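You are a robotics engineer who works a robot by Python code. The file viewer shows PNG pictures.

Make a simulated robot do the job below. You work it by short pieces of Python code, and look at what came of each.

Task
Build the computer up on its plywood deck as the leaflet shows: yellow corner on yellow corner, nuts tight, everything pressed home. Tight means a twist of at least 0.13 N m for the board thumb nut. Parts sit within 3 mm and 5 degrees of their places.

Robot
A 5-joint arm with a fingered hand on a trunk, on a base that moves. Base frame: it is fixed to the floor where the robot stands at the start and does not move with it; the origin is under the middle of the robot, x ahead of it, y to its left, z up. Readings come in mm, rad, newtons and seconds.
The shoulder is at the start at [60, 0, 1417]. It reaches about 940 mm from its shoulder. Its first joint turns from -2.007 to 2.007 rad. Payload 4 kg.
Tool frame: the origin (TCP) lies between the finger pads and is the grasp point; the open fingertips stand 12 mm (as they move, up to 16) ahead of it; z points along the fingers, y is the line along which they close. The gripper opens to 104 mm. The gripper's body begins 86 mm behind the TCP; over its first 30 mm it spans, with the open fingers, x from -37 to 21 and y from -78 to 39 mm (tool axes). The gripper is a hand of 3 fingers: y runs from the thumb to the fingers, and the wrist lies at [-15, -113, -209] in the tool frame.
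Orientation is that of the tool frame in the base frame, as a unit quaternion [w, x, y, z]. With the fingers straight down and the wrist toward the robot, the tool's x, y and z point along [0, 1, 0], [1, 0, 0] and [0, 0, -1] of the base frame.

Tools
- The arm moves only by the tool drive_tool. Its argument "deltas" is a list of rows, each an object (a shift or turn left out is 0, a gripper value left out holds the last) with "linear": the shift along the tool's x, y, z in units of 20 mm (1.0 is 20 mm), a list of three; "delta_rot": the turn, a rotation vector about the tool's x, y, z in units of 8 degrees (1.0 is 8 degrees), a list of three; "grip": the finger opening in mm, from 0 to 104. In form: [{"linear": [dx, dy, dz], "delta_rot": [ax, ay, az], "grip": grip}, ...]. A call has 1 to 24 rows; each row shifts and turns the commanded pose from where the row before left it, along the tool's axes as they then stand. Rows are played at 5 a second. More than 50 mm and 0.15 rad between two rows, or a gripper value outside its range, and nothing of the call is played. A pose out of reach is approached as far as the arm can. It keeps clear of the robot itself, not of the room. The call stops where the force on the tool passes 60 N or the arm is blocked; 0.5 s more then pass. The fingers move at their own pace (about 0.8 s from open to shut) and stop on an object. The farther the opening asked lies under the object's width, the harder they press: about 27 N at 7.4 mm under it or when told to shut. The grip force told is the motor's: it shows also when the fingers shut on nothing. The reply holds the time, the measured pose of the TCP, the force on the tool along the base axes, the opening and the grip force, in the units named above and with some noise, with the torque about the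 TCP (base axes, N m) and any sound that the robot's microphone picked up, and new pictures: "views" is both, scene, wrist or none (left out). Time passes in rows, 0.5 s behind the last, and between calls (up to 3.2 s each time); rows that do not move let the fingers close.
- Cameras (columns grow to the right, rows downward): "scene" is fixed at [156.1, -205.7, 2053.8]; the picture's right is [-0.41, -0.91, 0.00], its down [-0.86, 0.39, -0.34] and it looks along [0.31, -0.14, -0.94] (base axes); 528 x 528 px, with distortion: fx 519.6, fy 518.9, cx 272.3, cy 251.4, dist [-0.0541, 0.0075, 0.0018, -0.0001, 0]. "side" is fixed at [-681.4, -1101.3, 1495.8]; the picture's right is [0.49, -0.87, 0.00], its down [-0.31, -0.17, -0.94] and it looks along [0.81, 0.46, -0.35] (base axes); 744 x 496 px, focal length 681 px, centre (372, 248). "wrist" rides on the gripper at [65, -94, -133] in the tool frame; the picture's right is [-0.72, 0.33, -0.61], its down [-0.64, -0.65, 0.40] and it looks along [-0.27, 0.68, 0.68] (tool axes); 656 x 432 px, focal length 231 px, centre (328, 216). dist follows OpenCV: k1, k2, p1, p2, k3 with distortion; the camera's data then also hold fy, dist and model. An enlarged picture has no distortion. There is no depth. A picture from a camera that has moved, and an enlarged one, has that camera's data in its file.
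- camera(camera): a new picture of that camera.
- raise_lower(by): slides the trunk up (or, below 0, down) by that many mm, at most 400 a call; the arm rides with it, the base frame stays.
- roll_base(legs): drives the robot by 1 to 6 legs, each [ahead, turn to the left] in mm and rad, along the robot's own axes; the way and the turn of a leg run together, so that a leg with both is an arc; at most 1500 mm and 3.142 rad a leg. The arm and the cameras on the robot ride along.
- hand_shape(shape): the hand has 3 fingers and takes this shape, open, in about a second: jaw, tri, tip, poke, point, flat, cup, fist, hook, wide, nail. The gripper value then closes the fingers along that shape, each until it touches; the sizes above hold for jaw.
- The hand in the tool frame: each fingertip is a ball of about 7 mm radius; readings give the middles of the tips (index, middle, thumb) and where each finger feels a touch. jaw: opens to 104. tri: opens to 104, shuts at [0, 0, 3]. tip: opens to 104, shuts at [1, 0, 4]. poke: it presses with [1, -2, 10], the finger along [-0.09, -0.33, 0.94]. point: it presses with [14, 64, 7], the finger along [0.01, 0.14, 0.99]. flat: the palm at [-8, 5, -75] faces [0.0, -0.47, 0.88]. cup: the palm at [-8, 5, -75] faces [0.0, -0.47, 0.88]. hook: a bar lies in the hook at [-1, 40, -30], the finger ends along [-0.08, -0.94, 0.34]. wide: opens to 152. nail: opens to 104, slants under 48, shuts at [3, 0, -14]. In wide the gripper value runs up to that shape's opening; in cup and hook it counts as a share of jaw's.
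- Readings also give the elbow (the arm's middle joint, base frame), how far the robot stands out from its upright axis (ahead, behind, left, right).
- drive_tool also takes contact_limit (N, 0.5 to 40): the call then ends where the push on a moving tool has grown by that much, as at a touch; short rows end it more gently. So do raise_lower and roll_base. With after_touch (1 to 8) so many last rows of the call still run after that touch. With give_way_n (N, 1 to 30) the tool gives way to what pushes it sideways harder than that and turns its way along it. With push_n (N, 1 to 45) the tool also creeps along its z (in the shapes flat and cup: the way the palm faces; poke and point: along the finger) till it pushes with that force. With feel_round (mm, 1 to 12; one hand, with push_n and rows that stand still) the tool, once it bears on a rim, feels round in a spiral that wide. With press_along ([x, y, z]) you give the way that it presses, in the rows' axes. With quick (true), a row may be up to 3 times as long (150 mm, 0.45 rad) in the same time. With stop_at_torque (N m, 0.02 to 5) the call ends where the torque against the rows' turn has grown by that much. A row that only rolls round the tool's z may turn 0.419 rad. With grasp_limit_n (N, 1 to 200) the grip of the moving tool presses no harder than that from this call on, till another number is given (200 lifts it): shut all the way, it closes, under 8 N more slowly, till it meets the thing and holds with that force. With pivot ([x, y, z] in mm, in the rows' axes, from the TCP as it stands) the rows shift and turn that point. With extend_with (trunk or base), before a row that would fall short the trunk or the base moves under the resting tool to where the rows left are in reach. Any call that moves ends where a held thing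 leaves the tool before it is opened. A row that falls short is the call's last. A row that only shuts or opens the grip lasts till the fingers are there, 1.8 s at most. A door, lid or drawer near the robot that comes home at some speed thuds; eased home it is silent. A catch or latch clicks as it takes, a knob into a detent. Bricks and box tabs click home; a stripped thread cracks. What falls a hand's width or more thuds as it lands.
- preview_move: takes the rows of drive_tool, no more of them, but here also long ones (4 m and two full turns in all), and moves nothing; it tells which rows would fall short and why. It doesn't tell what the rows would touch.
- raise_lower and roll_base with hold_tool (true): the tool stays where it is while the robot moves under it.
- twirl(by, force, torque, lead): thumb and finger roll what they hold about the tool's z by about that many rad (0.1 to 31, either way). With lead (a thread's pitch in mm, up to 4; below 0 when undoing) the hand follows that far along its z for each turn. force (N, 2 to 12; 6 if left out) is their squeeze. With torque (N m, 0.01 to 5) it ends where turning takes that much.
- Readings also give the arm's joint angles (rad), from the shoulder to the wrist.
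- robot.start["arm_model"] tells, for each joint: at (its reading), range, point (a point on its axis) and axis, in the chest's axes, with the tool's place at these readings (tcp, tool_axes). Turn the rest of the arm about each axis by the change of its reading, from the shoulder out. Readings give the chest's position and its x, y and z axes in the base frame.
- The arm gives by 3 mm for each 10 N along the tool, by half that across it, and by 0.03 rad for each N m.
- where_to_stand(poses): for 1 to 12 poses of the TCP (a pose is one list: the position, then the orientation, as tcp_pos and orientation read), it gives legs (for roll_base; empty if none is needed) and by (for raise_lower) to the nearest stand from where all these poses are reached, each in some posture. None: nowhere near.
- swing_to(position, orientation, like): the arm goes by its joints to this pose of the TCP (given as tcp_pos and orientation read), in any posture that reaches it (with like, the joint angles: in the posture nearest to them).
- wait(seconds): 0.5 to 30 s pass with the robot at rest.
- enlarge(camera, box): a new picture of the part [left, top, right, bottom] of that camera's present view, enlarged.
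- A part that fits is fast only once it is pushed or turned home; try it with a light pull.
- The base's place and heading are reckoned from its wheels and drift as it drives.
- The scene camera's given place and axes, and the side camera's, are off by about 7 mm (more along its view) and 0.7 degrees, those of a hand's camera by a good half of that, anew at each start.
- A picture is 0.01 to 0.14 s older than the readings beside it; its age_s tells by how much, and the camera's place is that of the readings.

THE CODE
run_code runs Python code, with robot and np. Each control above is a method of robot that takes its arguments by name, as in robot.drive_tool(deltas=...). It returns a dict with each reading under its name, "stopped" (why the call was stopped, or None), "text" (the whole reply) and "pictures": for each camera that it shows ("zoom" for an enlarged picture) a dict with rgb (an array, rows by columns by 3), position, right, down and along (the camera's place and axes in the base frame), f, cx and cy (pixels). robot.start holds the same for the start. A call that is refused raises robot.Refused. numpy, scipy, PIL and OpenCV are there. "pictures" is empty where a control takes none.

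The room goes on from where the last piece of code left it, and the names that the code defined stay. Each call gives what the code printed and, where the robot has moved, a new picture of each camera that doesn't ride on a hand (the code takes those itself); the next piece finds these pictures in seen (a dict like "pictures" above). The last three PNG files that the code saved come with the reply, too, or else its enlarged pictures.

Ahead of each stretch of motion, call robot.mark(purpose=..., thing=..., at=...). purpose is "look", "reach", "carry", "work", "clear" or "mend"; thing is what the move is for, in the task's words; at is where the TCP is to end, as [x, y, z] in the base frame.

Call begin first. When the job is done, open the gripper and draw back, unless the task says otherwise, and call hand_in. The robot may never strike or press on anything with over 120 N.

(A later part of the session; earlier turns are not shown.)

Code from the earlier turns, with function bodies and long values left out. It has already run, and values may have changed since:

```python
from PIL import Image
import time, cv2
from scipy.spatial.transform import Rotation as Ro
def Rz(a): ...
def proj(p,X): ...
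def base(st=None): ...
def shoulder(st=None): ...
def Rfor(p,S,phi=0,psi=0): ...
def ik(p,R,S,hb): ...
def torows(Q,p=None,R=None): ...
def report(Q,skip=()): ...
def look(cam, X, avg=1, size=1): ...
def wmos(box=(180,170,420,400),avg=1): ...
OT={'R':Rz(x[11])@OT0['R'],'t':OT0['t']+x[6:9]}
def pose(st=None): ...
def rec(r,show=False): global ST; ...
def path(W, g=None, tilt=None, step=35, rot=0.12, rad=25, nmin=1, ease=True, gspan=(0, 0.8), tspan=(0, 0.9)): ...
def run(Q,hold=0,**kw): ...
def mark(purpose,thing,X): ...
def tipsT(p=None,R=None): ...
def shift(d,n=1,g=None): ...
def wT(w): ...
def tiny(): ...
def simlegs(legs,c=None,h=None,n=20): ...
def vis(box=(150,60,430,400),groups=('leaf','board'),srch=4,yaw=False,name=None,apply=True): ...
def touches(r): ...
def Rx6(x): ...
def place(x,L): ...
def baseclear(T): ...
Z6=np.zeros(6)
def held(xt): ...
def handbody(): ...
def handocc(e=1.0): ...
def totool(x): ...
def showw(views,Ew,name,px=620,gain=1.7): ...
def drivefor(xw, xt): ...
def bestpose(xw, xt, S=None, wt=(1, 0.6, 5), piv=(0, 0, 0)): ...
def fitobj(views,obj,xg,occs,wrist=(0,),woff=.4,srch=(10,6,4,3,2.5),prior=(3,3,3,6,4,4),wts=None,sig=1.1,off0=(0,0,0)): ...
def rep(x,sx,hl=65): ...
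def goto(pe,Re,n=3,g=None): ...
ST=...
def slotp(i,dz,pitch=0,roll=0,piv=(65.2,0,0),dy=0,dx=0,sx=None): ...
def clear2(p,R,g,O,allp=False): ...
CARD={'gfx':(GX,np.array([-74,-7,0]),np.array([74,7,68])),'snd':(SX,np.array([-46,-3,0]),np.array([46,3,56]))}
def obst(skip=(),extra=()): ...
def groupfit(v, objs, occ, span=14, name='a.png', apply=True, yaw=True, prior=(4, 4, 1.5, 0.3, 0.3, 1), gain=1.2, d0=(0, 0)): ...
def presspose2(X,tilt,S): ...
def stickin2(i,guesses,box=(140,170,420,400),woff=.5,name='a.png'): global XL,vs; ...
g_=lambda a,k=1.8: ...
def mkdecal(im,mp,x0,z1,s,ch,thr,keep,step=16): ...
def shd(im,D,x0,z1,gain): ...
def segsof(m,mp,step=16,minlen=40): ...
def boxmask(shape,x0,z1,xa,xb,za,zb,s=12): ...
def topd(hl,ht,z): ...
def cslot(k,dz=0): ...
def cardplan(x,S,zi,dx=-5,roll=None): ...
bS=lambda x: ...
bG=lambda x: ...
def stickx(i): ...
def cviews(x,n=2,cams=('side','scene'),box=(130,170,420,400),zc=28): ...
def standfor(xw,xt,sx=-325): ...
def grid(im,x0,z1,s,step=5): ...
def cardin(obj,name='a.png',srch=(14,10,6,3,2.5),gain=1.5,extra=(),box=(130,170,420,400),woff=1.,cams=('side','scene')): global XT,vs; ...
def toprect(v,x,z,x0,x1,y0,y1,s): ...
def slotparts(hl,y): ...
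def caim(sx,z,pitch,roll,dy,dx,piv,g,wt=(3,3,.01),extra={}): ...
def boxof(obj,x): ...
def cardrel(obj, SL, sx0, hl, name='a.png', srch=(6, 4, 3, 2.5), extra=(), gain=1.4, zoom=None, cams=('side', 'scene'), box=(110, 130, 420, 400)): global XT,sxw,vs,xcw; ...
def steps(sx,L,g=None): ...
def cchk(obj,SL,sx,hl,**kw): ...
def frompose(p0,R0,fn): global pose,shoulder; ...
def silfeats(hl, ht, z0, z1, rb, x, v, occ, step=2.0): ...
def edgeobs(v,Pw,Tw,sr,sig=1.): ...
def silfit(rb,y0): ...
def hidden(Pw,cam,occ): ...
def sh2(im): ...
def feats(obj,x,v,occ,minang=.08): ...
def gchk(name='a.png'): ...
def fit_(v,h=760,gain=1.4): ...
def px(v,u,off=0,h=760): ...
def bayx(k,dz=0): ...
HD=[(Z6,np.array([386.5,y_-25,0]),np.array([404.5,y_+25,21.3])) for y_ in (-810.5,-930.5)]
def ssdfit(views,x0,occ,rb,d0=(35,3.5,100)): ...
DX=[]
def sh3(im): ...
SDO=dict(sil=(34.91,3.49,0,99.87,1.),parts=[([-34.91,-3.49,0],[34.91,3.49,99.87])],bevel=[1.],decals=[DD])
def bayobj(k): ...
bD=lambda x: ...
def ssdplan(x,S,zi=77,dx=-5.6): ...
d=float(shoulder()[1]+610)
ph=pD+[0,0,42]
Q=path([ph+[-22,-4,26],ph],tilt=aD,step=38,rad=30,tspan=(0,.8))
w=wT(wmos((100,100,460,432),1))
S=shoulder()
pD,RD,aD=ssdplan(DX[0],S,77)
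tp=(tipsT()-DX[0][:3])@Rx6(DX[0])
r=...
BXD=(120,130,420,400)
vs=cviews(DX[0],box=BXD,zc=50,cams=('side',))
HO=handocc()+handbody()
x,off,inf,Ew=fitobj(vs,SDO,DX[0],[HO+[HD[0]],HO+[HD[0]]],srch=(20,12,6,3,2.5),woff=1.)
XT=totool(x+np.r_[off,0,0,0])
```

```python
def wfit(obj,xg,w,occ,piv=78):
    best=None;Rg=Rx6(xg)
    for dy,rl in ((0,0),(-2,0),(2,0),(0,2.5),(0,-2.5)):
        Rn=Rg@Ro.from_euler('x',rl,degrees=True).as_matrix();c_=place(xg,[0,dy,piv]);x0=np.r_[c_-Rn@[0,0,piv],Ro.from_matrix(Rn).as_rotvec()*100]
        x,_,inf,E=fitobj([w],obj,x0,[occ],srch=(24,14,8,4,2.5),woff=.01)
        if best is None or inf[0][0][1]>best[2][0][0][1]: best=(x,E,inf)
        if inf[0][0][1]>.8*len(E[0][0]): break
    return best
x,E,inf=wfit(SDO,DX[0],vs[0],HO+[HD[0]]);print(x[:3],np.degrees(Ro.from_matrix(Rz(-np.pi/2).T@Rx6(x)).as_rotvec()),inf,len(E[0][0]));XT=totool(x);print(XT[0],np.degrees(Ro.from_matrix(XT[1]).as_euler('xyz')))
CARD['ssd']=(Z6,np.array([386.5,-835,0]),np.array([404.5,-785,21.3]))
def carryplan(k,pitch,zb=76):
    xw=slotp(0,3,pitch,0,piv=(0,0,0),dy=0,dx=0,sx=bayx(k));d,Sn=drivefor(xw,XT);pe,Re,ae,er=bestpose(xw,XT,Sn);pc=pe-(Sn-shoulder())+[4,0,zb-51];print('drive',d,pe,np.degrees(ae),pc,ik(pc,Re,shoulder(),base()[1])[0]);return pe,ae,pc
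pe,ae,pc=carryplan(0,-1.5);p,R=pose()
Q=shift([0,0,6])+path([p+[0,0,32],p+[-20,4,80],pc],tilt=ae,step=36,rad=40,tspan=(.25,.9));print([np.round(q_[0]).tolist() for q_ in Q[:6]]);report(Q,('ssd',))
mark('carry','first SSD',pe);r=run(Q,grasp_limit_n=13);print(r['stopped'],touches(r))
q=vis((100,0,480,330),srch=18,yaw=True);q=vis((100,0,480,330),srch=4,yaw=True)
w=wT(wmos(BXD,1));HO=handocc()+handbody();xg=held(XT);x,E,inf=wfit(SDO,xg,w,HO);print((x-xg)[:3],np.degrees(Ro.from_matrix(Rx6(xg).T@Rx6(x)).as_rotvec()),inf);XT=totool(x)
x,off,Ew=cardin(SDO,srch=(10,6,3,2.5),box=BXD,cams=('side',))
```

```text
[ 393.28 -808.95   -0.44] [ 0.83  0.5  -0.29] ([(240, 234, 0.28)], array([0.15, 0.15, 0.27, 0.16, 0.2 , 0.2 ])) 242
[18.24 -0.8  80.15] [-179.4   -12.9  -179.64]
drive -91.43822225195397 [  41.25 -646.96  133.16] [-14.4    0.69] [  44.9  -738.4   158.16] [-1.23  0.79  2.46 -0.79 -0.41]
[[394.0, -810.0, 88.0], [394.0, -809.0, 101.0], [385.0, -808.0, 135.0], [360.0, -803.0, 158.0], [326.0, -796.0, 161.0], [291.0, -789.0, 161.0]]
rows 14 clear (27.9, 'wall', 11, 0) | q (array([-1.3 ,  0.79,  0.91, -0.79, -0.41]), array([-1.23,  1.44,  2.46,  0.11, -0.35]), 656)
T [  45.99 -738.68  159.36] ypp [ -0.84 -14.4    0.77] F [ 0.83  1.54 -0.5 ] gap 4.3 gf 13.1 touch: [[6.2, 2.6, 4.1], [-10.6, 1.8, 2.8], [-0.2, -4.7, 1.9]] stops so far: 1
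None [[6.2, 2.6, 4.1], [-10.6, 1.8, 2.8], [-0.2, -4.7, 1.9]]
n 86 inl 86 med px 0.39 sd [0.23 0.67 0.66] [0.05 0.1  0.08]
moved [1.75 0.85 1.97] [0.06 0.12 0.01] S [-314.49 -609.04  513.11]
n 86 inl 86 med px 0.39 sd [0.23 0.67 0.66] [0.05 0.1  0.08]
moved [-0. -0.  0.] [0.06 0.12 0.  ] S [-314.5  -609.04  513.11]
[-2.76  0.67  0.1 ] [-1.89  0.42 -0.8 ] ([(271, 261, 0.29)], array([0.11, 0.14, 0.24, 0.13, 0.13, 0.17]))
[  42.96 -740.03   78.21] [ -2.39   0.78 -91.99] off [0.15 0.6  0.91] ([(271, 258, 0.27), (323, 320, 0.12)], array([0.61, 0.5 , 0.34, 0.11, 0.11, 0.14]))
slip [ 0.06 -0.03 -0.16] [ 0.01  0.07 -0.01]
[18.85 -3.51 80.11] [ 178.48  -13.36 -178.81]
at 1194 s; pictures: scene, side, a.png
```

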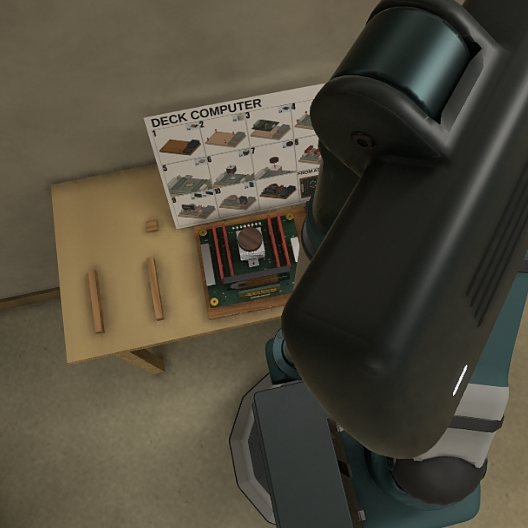

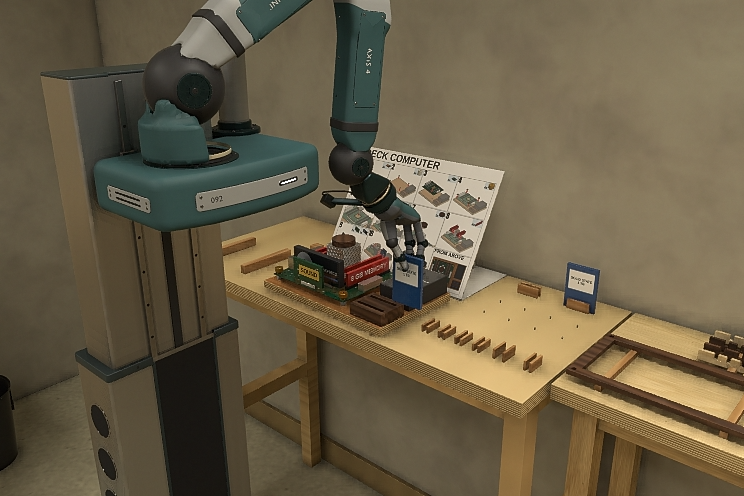

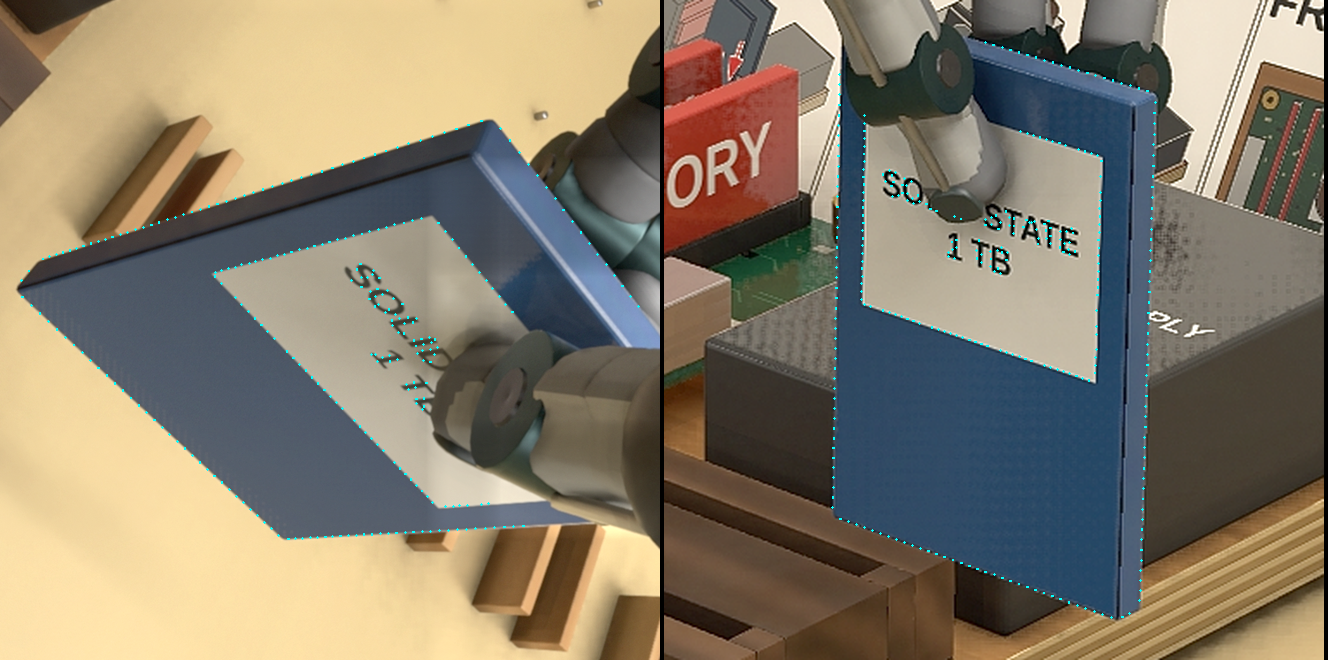

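```python
PD=(-34.9,0,0);sb_=bayx(0);BO=bayobj(0)
xw=slotp(0,3,-2,0,piv=PD,dy=0,dx=.2,sx=sb_);d,Sn=drivefor(xw,XT);pe,Re,ae,er=bestpose(xw,XT,Sn,piv=PD);print(d,pe,np.degrees(ae),ik(pe,Re,Sn,base()[1])[0])
mark('carry','first SSD',pe);r=rec(robot.roll_base(legs=[[round(float(d),1),0]]));print(r['stopped'])
q=vis((100,0,480,330),srch=18,yaw=True);q=vis((100,0,480,330),srch=4,yaw=True)
def ssdrel(k,name='a.png',extra=(),gain=1.7,dovis=True):
    global vs,XT
    if dovis: vis((100,0,480,330),srch=16,yaw=False)
    sx0=bayx(k);xg=held(XT);c_=place(xg,[0,0,30]);vs=[wT(wmos((100,90,420,400),1)),look('side',c_,3)];HO=handocc()+handbody()+list(extra)
    sb=[(sx0,np.array([-43,-16-38*k,-26]),np.array([43,54-38*k,0]))]
    x1,E,inf=wfit(SDO,xg,vs[0],HO+sb)
    cb=[(x1,np.array([-35.5,-4,-.5]),np.array([35.5,4,100.5]))]
    s1,_,infs,Es=fitobj(vs[:1],bayobj(k),sx0,[HO+cb],srch=(10,6,3,2.5),woff=.01,prior=(1.5,1.5,1.5,.3,.3,.4))
    # the side camera: the bay's own offset there is taken out
    s2,_,infs2,Es2=fitobj(vs[1:],bayobj(k),sx0,[HO+cb],wrist=(),srch=(5,3,2.5),prior=(.7,.7,.05,.05,.05,.1))
    x2=np.r_[x1[:3]-(s1[:3]-s2[:3]),x1[3:]];o0=s1[:3]-s2[:3]
    x,off,inf2,Ew=fitobj(vs,SDO,x2,[HO+sb,HO+sb],srch=(6,4,3,2.5),woff=.15,off0=(0,0,0)) if False else jointfit(vs,x1,o0,[HO+sb,HO+sb])
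    print('wrist',*rep(x1,s1,34.9),inf[0],'bay',(s1-sx0).round(2),infs[0]);print('joint',*rep(x,s2,34.9),inf2[0],'bay',(s2-sx0).round(2)[:3],infs2[0])
    xx=np.r_[x[:3]+o0,x[3:]];print('slip',((xx-xg)[:3]@Rx6(sx0)).round(2),np.degrees(Ro.from_matrix(Rx6(xg).T@Rx6(xx)).as_rotvec()).round(2));XT=totool(xx)
    if name:
        cor=place(x,np.array([[a,b,c] for a in (-44,44) for b in (-6,6) for c in (-6,12)]));out=[]
        for v,e1,e2 in zip(vs,(E[0],Ew[1]),(Es[0],Es2[0])):
            uv=proj(v,cor);c_=(uv.min(0)+uv.max(0))/2;hw=(uv.max(0)-uv.min(0)).max()/2;kk=900/(2*hw)
            M=np.array([[kk,0,450-kk*c_[0]],[0,kk,450-kk*c_[1]]]);im=cv2.warpAffine(np.clip(v['rgb']*gain,0,255).astype(np.uint8),M,(900,900),flags=cv2.INTER_CUBIC)
            for E_,col in ((e1,(0,255,255)),(e2,(255,0,255))):
                for P in E_:
                    for u in proj(v,P)@M[:,:2].T+M[:,2]: cv2.circle(im,(int(round(u[0])),int(round(u[1]))),1,col,-1)
            out.append(im)
        Image.fromarray(np.hstack(out)).save(name)
    return xx,np.r_[s2[:3]+o0,s2[3:]]
def jointfit(vs,x1,o0,occs):
    v0=dict(vs[0]);v0['position']=vs[0]['position']-o0
    return fitobj([v0,vs[1]],SDO,np.r_[x1[:3]-o0,x1[3:]],occs,srch=(6,4,3,2.5),woff=.12)
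x,s_=ssdrel(0,dovis=False);print(bestpose(slotp(0,3,-2,0,piv=PD,dy=0,dx=.2,sx=s_),XT,wt=(3,3,.01),piv=PD)[2:])
```

```text
-87.81655656035528 [  41.21 -646.29  134.51] [-15.39  -1.2 ] [-1.24  0.91  2.45 -0.92 -0.42]
T [  48.67 -645.75  161.72] ypp [ -0.78 -14.38   0.82] F [-0.37 -0.62  0.2 ] gap 4.3 gf 12.9 touch: [[6.5, 2.3, 4.3], [-11.6, 1.8, 3.5], [0.1, -5.0, 1.6]] stops so far: 1
None
n 146 inl 145 med px 0.41 sd [0.14 0.15 0.46] [0.02 0.07 0.02]
moved [-0.74 -3.39 -0.94] [ 0.08  0.16 -0.07] S [-314.55 -521.11  512.68]
n 146 inl 145 med px 0.41 sd [0.15 0.15 0.46] [0.02 0.07 0.02]
moved [-0.    0.01 -0.  ] [ 0.08  0.16 -0.  ] S [-314.55 -521.1   512.68]
wrist centre [ 1.49  3.84 29.95] front [-33.41   4.16  29.33] rear [36.38  3.52 30.57] rot [-2.03 -1.01 -0.54] [(272, 244, 0.32)] bay [ 0.14  0.04  0.75  0.06 -0.25  0.29] [(516, 435, 0.49)]
joint centre [ 1.69  3.99 29.67] front [-33.21   4.25  29.02] rear [36.58  3.73 30.32] rot [-2.01 -1.06 -0.44] [(274, 242, 0.34), (322, 317, 0.12)] bay [ 0.14 -0.01  0.  ] [(599, 577, 0.31)]
slip [ 0.23  0.29 -0.14] [ 0.05 -0.02  0.01]
(array([-0.27, -0.02]), array([0.  , 0.  , 0.01]))
at 1195 s; pictures: scene, side, a.png
```

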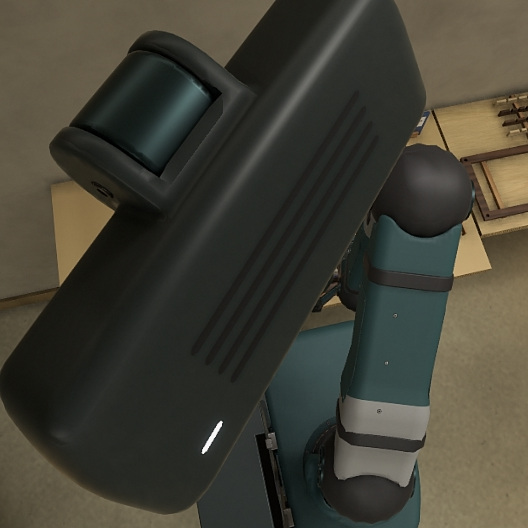

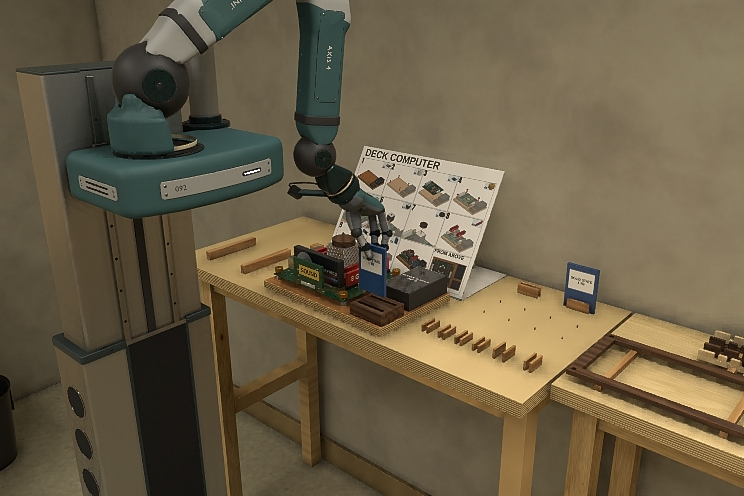

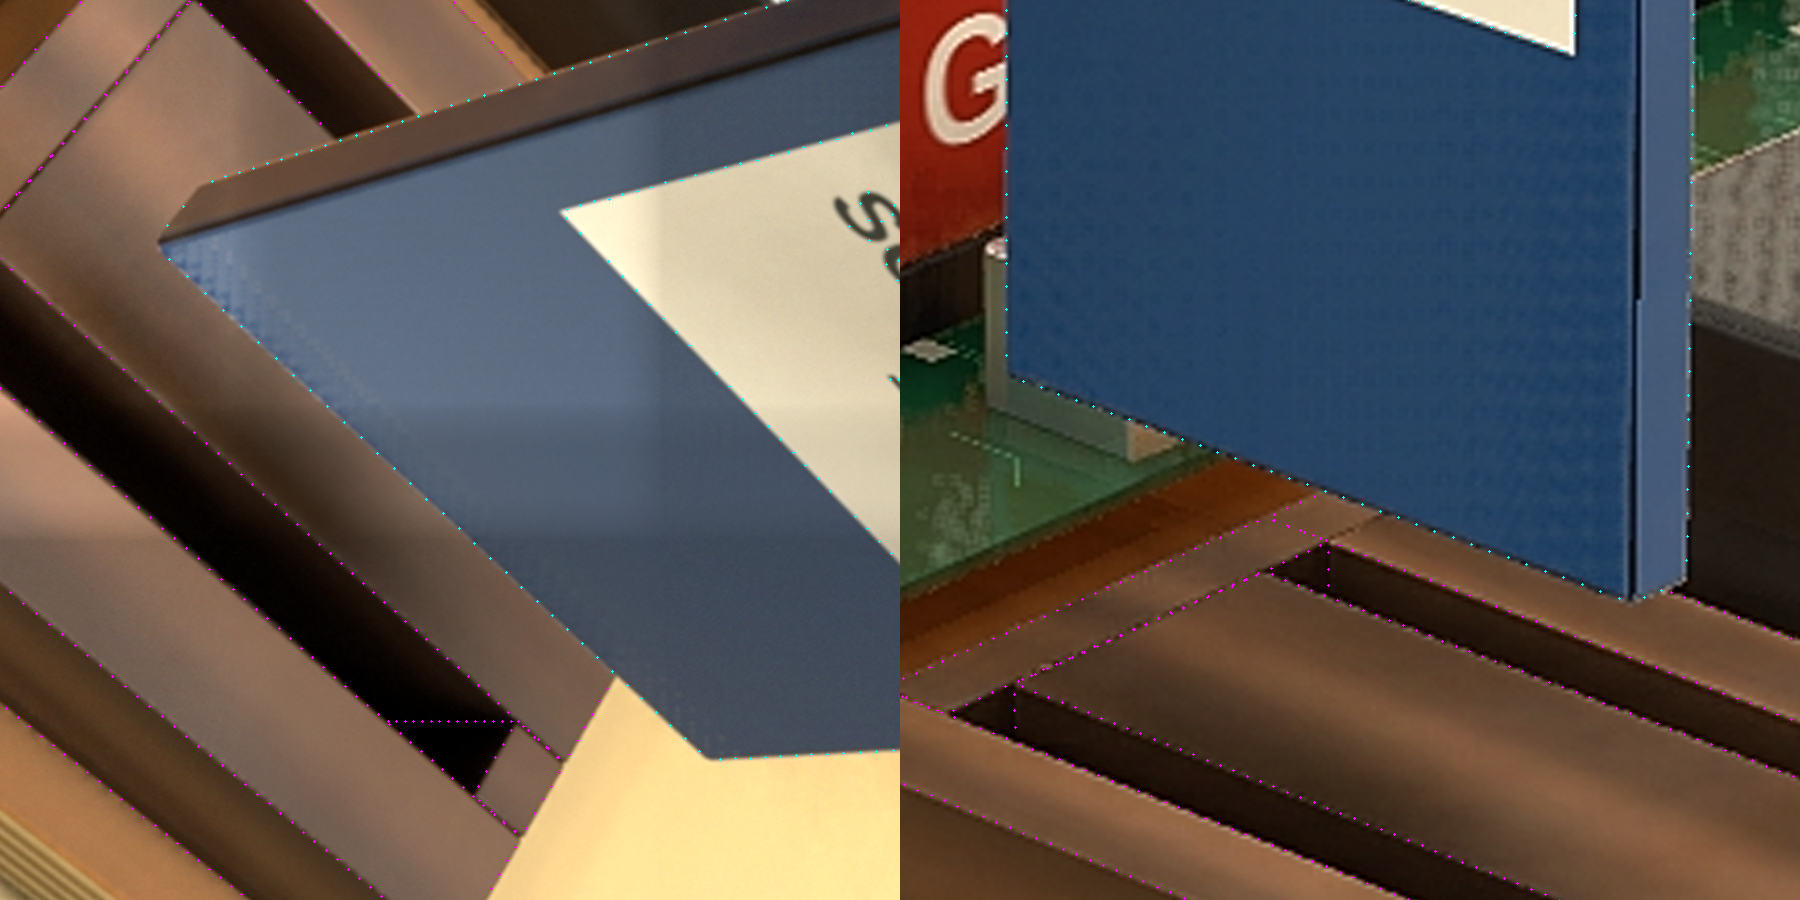

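```python
pe,Re,ae,er=bestpose(slotp(0,2.5,-2,0,piv=PD,dy=0,dx=.3,sx=s_),XT,wt=(3,3,.01),piv=PD)
r=run(path([pe+[0,0,9],pe],tilt=ae,step=12,rad=8,tspan=(0,.6)),hold=1,contact_limit=3,grasp_limit_n=13);print(r['stopped'])
x,s_=ssdrel(0)
```

```text
T [  44.48 -647.53  152.61] ypp [ -0.88 -14.59  -0.01] F [-0.2  -0.01 -0.6 ] gap 4.2 gf 13.4 touch: [[6.9, 1.8, 4.1], [-11.0, 2.2, 3.5], [-0.1, -4.7, 1.7]] out of reach, approached as far as the arm can: row 2 (row 2: the arm would meet the robot's body; short by 6.0 mm and 0.017 rad) stops so far: 1
None
n 143 inl 142 med px 0.41 sd [0.12 0.15 0.46] [0.02 0.06 0.02]
moved [ 0.19 -0.38  0.59] [0.12 0.2  0.02] S [-315.08 -522.28  513.07]
wrist centre [-0.03  0.94 22.51] front [-34.92   0.6   21.95] rear [34.86  1.28 23.07] rot [-1.72 -0.93  0.55] [(271, 247, 0.31)] bay [ 0.32 -0.11  0.35  0.07 -0.24  0.24] [(487, 399, 0.44)]
joint centre [ 0.19  1.14 22.13] front [-34.7    0.77  21.57] rear [35.08  1.51 22.69] rot [-1.72 -0.93  0.59] [(270, 242, 0.31), (320, 309, 0.27)] bay [0.2  0.02 0.  ] [(580, 570, 0.32)]
slip [-0.5  -0.59 -0.31] [-0.54  0.3   1.09]
at 1196 s; pictures: scene, side, a.png
```

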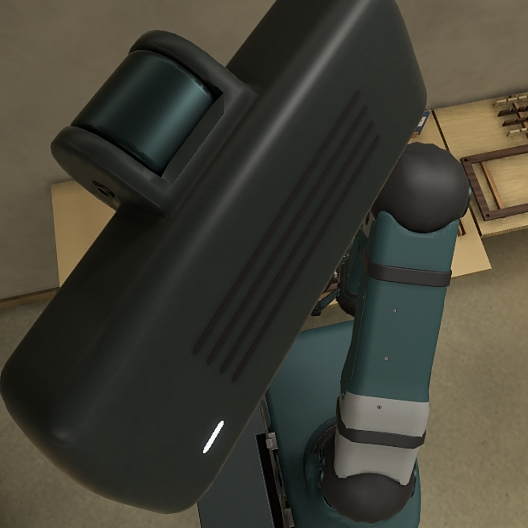

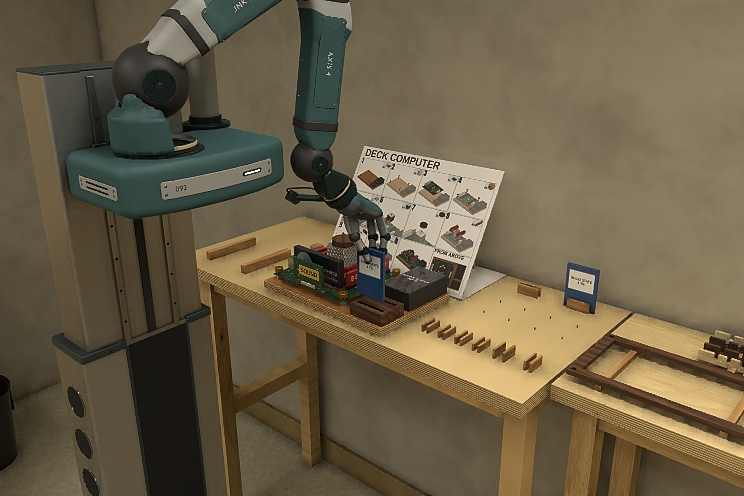

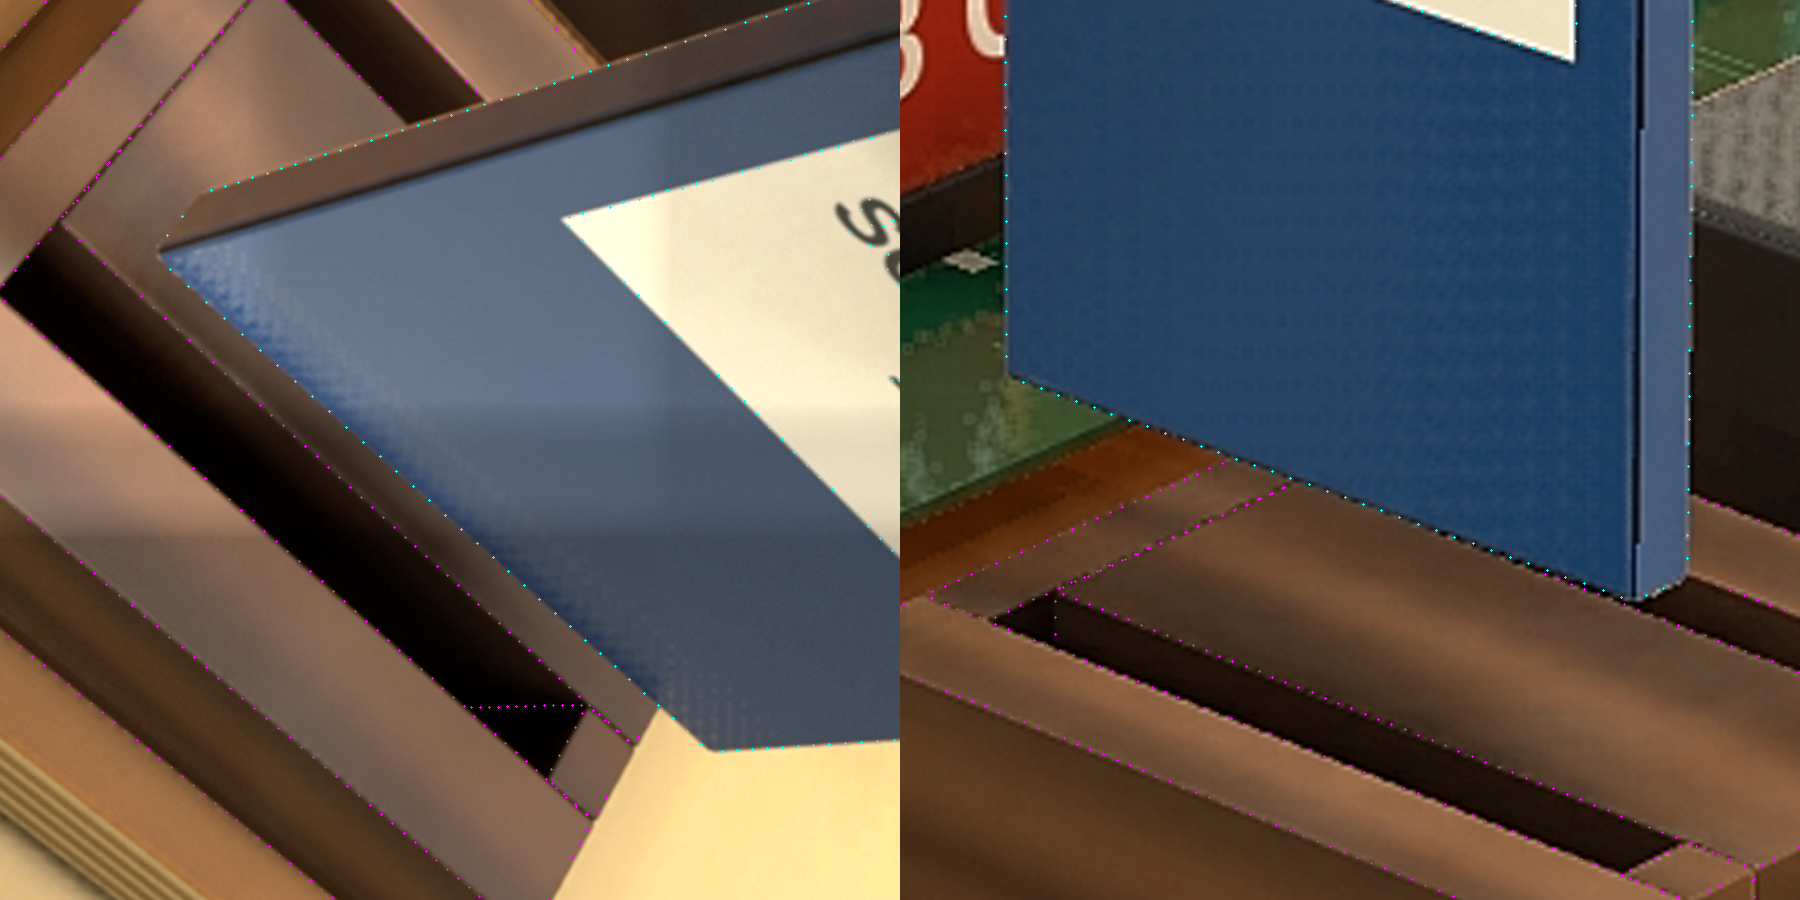

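```python
pe,Re,ae,er=bestpose(slotp(0,2.5,-2,0,piv=PD,dy=0,dx=.3,sx=s_),XT,wt=(3,3,.01),piv=PD)
def prev(Q): 
    t=robot.preview_move(deltas=torows(Q));return t['text'] if isinstance(t,dict) else t
print(prev(goto(pe,Re,3)));print('---');print(prev(goto(pe-[0,0,30],Re,6)));print('---')
for d_ in ([10,0,-10],[20,0,-20],[20,0,-50],[38,0,-50],[0,-20,-20],[0,-40,-50],[0,0,10]): print(d_,prev(shift(d_))[:230].replace('\n',' | '))
print(ST['stands out'],ST['chest position'],ST['elbow']);tiny()
```

```text
would fall short: row 1, 2, 3 (row 1: the arm would meet the robot's body; short by 6.0 mm and 0.017 rad; the last pose is in reach with the trunk moved by 50.0 mm; with extend_with the robot looks for a place from which the rows are in reach)
fingertips at the last pose, as now bent (base frame): [[439.0, -439.0, 988.0], [439.0, -456.0, 993.0], [422.0, -444.0, 991.0]]
---
would fall short: row 1, 2, 3, 4, 5, 6 (row 1: the arm would meet the robot's body; short by 7.0 mm and 0.0 rad; the last pose is in reach with the trunk moved by 50.0 mm; with extend_with the robot looks for a place from which the rows are in reach)
fingertips at the last pose, as now bent (base frame): [[439.0, -439.0, 958.0], [439.0, -456.0, 963.0], [422.0, -444.0, 961.0]]
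---
[10, 0, -10] every row is in reach | fingertips at the last pose, as now bent (base frame): [[451.0, -440.0, 996.0], [451.0, -458.0, 1001.0], [435.0, -446.0, 1000.0]]
[20, 0, -20] every row is in reach | fingertips at the last pose, as now bent (base frame): [[461.0, -441.0, 986.0], [461.0, -458.0, 991.0], [445.0, -447.0, 990.0]]
[20, 0, -50] every row is in reach | fingertips at the last pose, as now bent (base frame): [[461.0, -441.0, 956.0], [461.0, -458.0, 961.0], [445.0, -447.0, 960.0]]
[38, 0, -50] every row is in reach | fingertips at the last pose, as now bent (base frame): [[479.0, -442.0, 956.0], [480.0, -459.0, 961.0], [463.0, -447.0, 960.0]]
[0, -20, -20] every row is in reach | fingertips at the last pose, as now bent (base frame): [[441.0, -460.0, 986.0], [440.0, -478.0, 991.0], [424.0, -465.0, 990.0]]
[0, -40, -50] every row is in reach | fingertips at the last pose, as now bent (base frame): [[440.0, -481.0, 957.0], [438.0, -498.0, 961.0], [423.0, -485.0, 960.0]]
[0, 0, 10] every row is in reach | fingertips at the last pose, as now bent (base frame): [[441.0, -440.0, 1016.0], [441.0, -457.0, 1021.0], [425.0, -445.0, 1020.0]]
[286.0, 286.0, 408.0, 326.0] [84.4, -242.3, 1372.7] [338.1, -404.7, 1575.2]
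at 1196 s; pictures: scene, side, t.png
```

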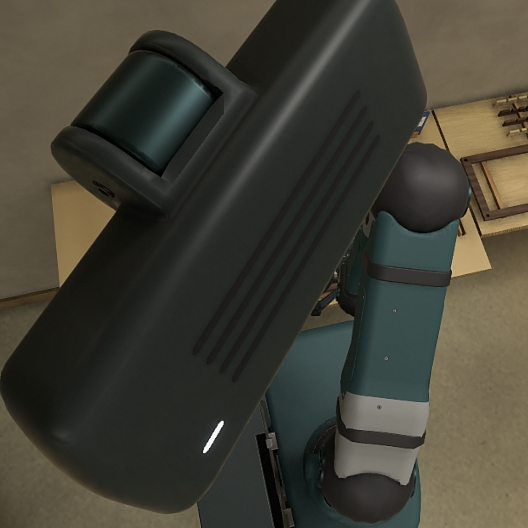

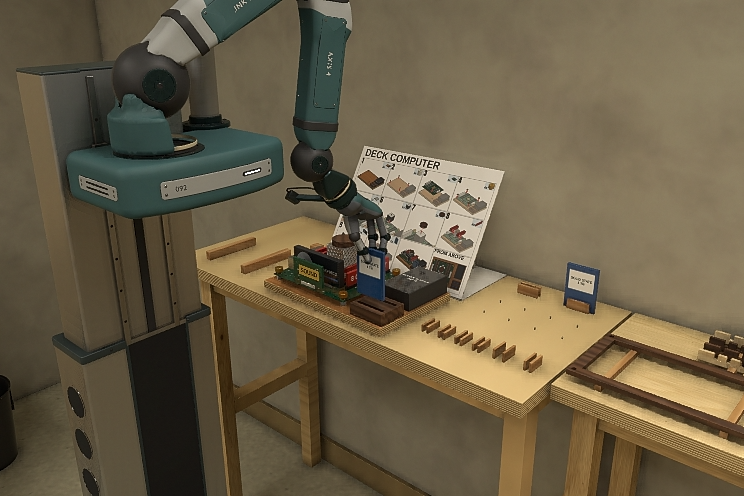

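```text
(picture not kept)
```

```python
p,R=pose();S=shoulder();print(p,pe)
for dz in (30,15,0,-15,-30,-45,-60,-75,-90,-110,-125):
    row_=''
    for dx in (-9,-6,-3,0,4,8,12,16):
        pp=np.array([p[0]+dx,pe[1],p[2]+dz]);t=prev([(pp,Rfor(pp,S,*ae),None)]);row_+=' .' if t.startswith('every') else (' B' if 'body' in t else ' x')
    print(dz,row_)
tiny()
```

```text
[  44.67 -647.91  153.2 ] [  41.96 -646.36  134.82]
30  B B B B B . . .
15  B B B B B . . .
0  B B B . B . . .
-15  B B B B B . . .
-30  B B B B B . . .
-45  B B B B B . . .
-60  B B B B B . . .
-75  B B B B B . . .
-90  B B B B B . . .
-110  B B B B B . . .
-125  B B B B B . . .
at 1196 s; pictures: scene, side, t.png
```

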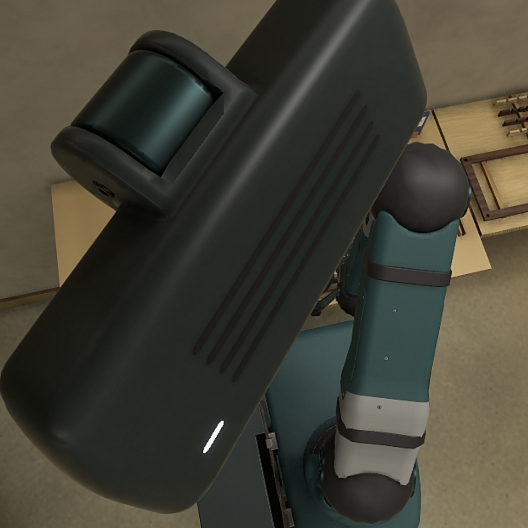

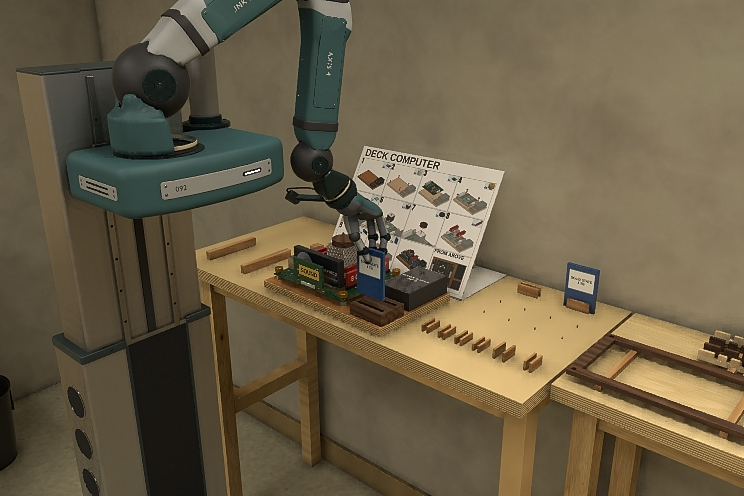

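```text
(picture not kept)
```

```python
def tobase(pp,Rr):
    p_,R_=pose();pb=np.array(ST['tcp_pos']);qo=ST['orientation'];Rb=Ro.from_quat([qo[1],qo[2],qo[3],qo[0]]).as_matrix();M=Rb@R_.T
    q_=Ro.from_matrix(M@Rr).as_quat();return [float(a) for a in np.r_[pb+M@(pp-p_),q_[3],q_[:3]]]
for dz in (30,15,0,-15,-30,-45,-60,-75,-90,-110,-125):
    row_=[]
    for dx in (-12,-6,-3):
        pp=np.array([p[0]+dx,pe[1],p[2]+dz]);t=robot.where_to_stand(poses=[tobase(pp,Rfor(pp,S,*ae))]);row_.append((t.get('legs'),t.get('by')))
    print(dz,row_)
tiny()
```

```text
30 [([[0.0, -0.262]], 0.0), ([], 100.0), ([], 100.0)]
15 [([], 100.0), ([], 100.0), ([], 100.0)]
0 [([], 100.0), ([], 100.0), ([], 100.0)]
-15 [([], 100.0), ([], 100.0), ([], 100.0)]
-30 [([], 100.0), ([], 100.0), ([], 100.0)]
-45 [([], 100.0), ([], 100.0), ([], 100.0)]
-60 [([], 100.0), ([], 100.0), ([], 0.0)]
-75 [([], 100.0), ([], 0.0), ([], 0.0)]
-90 [([], 0.0), ([], 0.0), ([], 0.0)]
-110 [([], 0.0), ([], 0.0), ([], 0.0)]
-125 [([], 0.0), ([], 0.0), ([], 0.0)]
at 1196 s; pictures: scene, side, t.png
```

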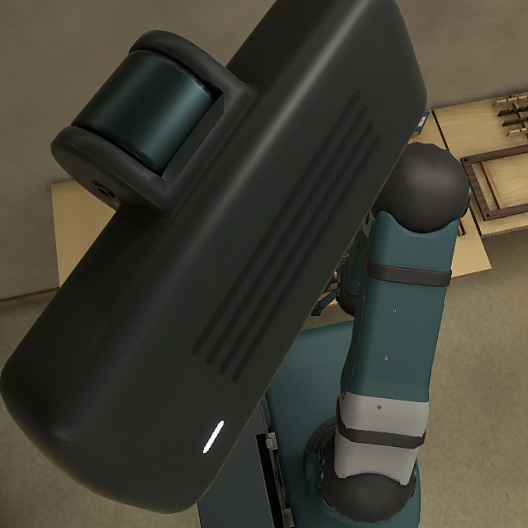

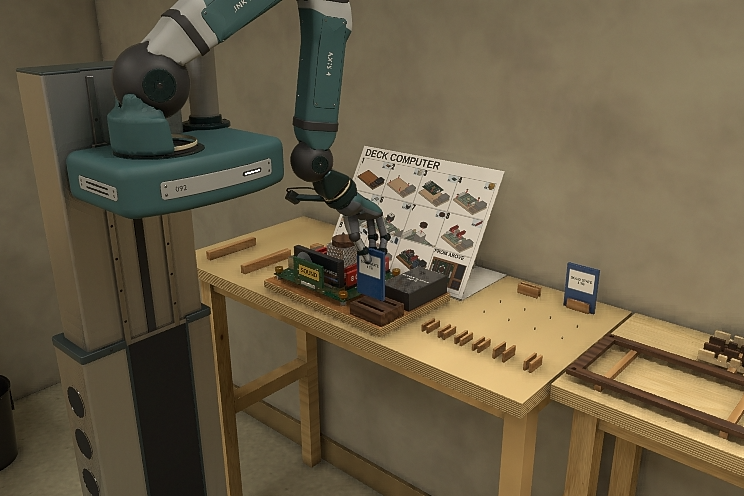

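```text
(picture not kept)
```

```python
mark('mend','first SSD',pe)
r=run(shift([14,0,0]),grasp_limit_n=13);print(r['stopped'])
r=rec(robot.raise_lower(by=72,hold_tool=True));print(r['stopped'],shoulder(),touches(r))
q=vis((100,0,480,330),srch=18,yaw=False)
x,s_=ssdrel(0,dovis=False)
pe,Re,ae,er=bestpose(slotp(0,2.5,-2,0,piv=PD,dy=0,dx=.3,sx=s_),XT,wt=(3,3,.01),piv=PD);print(pe,np.degrees(ae),er)
Q=path([pe+[2,0,8],pe],tilt=ae,step=12,rad=8,tspan=(0,.6));print(prev(Q+[(pe-[3,0,40],Re,None)])[:200])
```

```text
T [  58.59 -647.67  153.23] ypp [  0.12 -14.76   0.16] F [-0.59 -0.23  0.3 ] gap 4.2 gf 12.8 touch: [[6.2, 1.7, 4.2], [-11.2, 2.1, 3.2], [-0.8, -5.4, 2.2]] stops so far: 1
None
T [  59.28 -647.82  152.09] ypp [  0.03 -14.73   0.03] F [-0.42  0.38  0.  ] gap 4.2 gf 13.0 touch: [[6.9, 2.4, 3.7], [-11.6, 1.9, 2.8], [1.3, -5.5, 2.2]] out of reach, approached as far as the arm can: row 1 stops so far: 1
None [-315.1  -522.28  513.07] [[6.9, 2.4, 3.7], [-11.6, 1.9, 2.8], [1.3, -5.5, 2.2]]
n 148 inl 147 med px 0.43 sd [0.13 0.15 0.42] [0.02 0.06 0.02]
moved [-0.13  0.18 -0.13] [0.1  0.16 0.03] S [-315.23 -522.1   512.93]
wrist centre [-1.01 15.23 21.16] front [-35.89  14.38  20.63] rear [33.88 16.07 21.69] rot [-1.68 -0.89  1.37] [(264, 234, 0.32)] bay [ 0.1  -0.01  0.85  0.01 -0.2   0.25] [(503, 400, 0.47)]
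joint centre [-0.52 15.5  20.72] front [-35.4   14.62  20.09] rear [34.36 16.39 21.35] rot [-1.77 -1.05  1.44] [(268, 237, 0.32), (325, 315, 0.12)] bay [0.17 0.01 0.  ] [(627, 605, 0.31)]
slip [-0.4  -0.29  0.33] [-0.02  0.03 -0.06]
[  41.95 -646.64  135.  ] [-15.7  -1.7] [0.   0.   1.33]
would fall short: row 3, 5 (row 3: the arm would meet the robot's body; short by 9.0 mm and 0.0 rad; the last pose is in reach with the trunk moved by 50.0 mm; with extend_with the robot looks for a p
at 1199 s; pictures: scene, side, a.png
```

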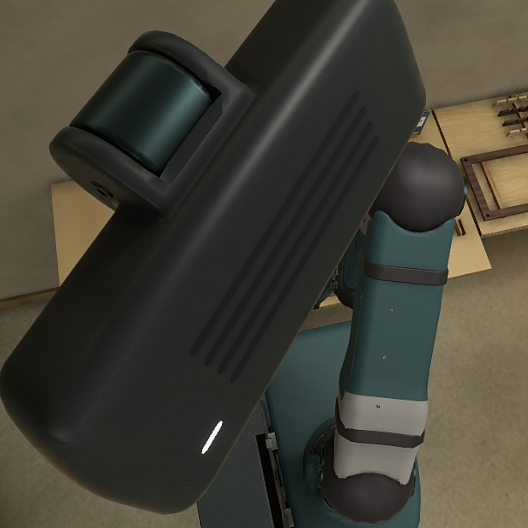

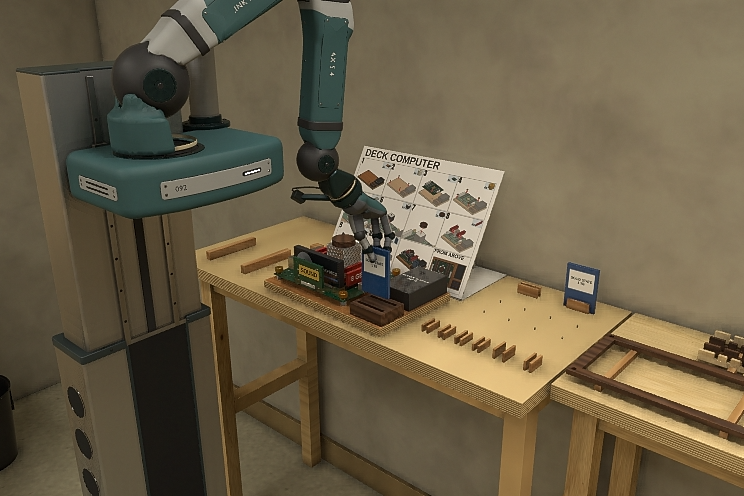

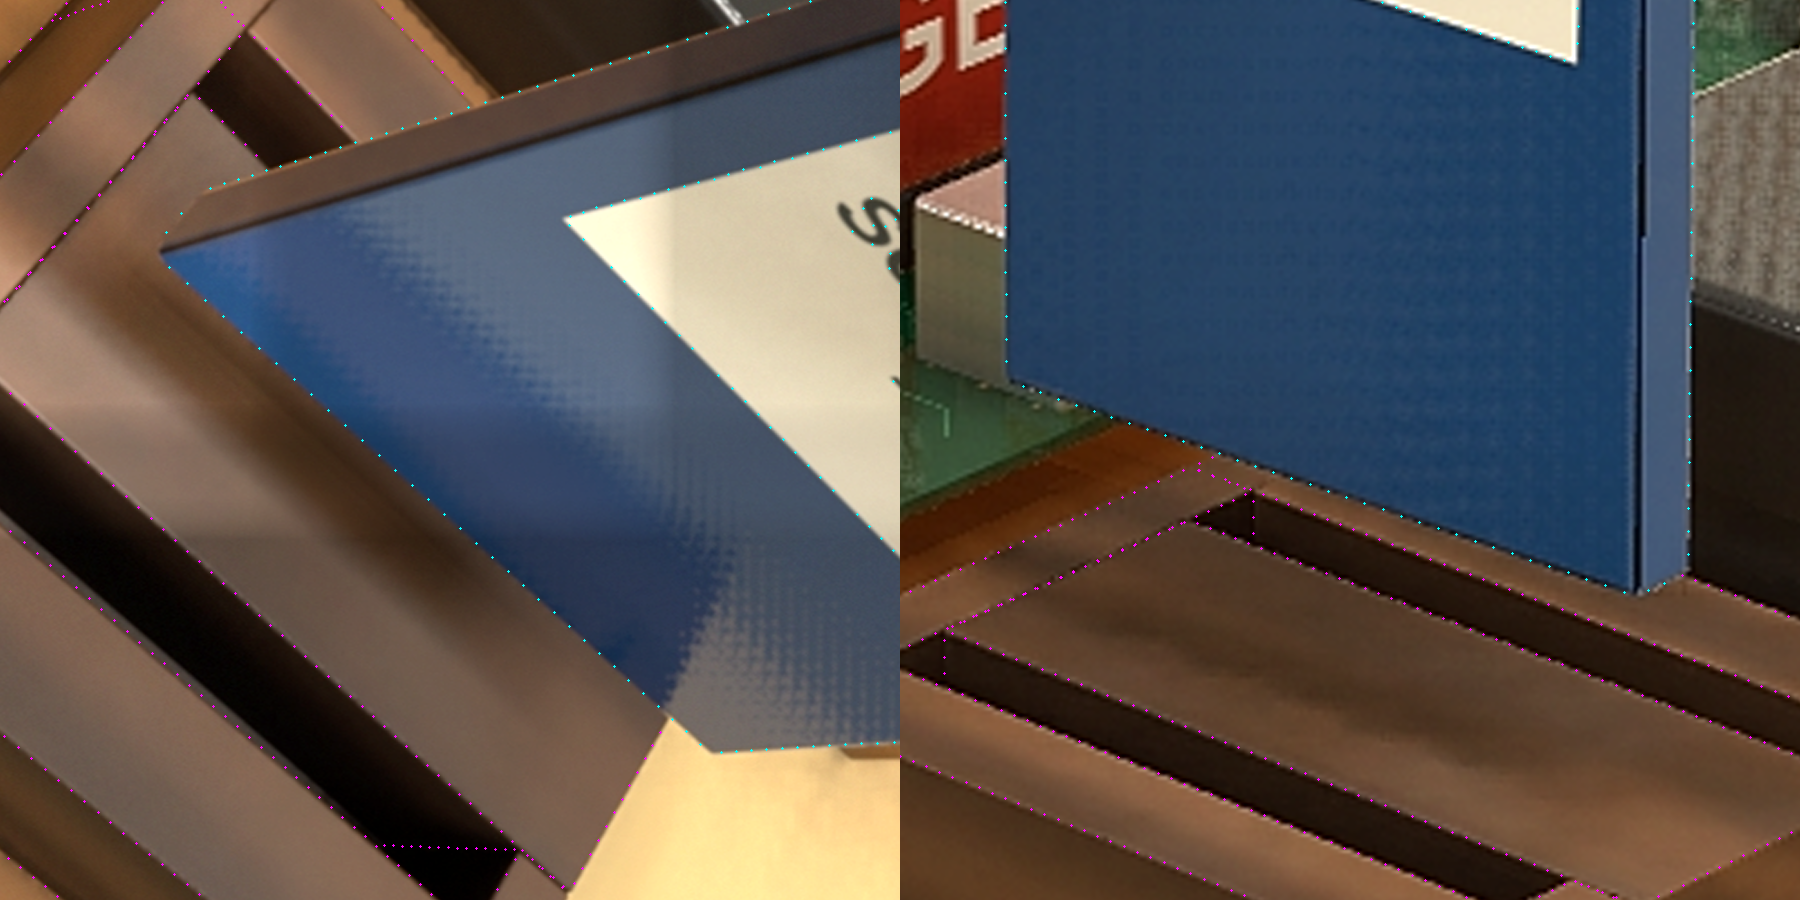

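```python
r=rec(robot.raise_lower(by=72));print(r['stopped'],shoulder())
q=vis((100,0,480,330),srch=18,yaw=False);sb_=bayx(0)+np.r_[.15,0,0,0,0,0]
pe,Re,ae,er=bestpose(slotp(0,2.8,-1.2,0,piv=PD,dy=0,dx=.2,sx=sb_),XT,wt=(3,3,.01),piv=PD);print(pe,np.degrees(ae),er)
p,R=pose();Q=path([[p[0],p[1],pe[2]+26],pe+[2,0,9],pe],tilt=ae,step=22,rad=14,tspan=(.4,.9));t=prev(Q+[(pe-[3,0,40],Re,None)]);print(t[:200])
if t.startswith('every'):
    r=run(Q,hold=1,contact_limit=3,grasp_limit_n=13);print(r['stopped']);x,s_=ssdrel(0)
else: tiny()
```

```text
T [  59.53 -647.77  223.01] ypp [  0.03 -14.73   0.03] F [-0.29 -0.31 -0.6 ] gap 4.2 gf 13.2 touch: [[6.4, 1.5, 4.4], [-11.4, 1.2, 3.3], [1.5, -5.0, 2.2]] stops so far: 1
None [-313.97 -522.37  584.53]
n 194 inl 193 med px 0.42 sd [0.24 0.17 0.43] [0.02 0.07 0.02]
moved [0.33 0.51 0.55] [0.15 0.21 0.06] S [-313.64 -521.86  585.08]
[  41.21 -647.71  134.  ] [-14.9   -1.74] [0.   0.   0.05]
every row is in reach
fingertips at the last pose, as now bent (base frame): [[434.0, -440.0, 948.0], [434.0, -457.0, 953.0], [418.0, -444.0, 951.0]]
T [  40.12 -647.38  133.54] ypp [ -1.39 -14.94  -1.65] F [-0.07 -0.7  -0.8 ] gap 3.7 gf 12.7 touch: [[6.1, 3.5, 4.4], [-9.8, 1.7, 2.7], [0.8, -5.1, 2.9]] stops so far: 1
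None
n 137 inl 137 med px 0.43 sd [0.1  0.16 0.42] [0.02 0.06 0.02]
moved [-0.07 -0.17  0.59] [0.1  0.1  0.01] S [-314.   -521.94  585.67]
wrist centre [ 2.23 -0.75  3.33] front [-32.42   3.03   1.63] rear [36.88 -4.53  5.03] rot [ 0.3  -2.81 -6.21] [(270, 248, 0.31)] bay [ 0.02  0.05  0.54  0.03 -0.26  0.28] [(424, 363, 0.31)]
joint centre [ 2.44 -0.56  2.92] front [-32.21   3.18   1.21] rear [37.1  -4.31  4.64] rot [ 0.33 -2.84 -6.15] [(273, 245, 0.3), (298, 292, 0.29)] bay [0.23 0.02 0.  ] [(566, 550, 0.31)]
slip [ 2.29  0.57 -0.19] [ 0.36 -1.6  -6.16]
at 1205 s; pictures: scene, side, a.png
```

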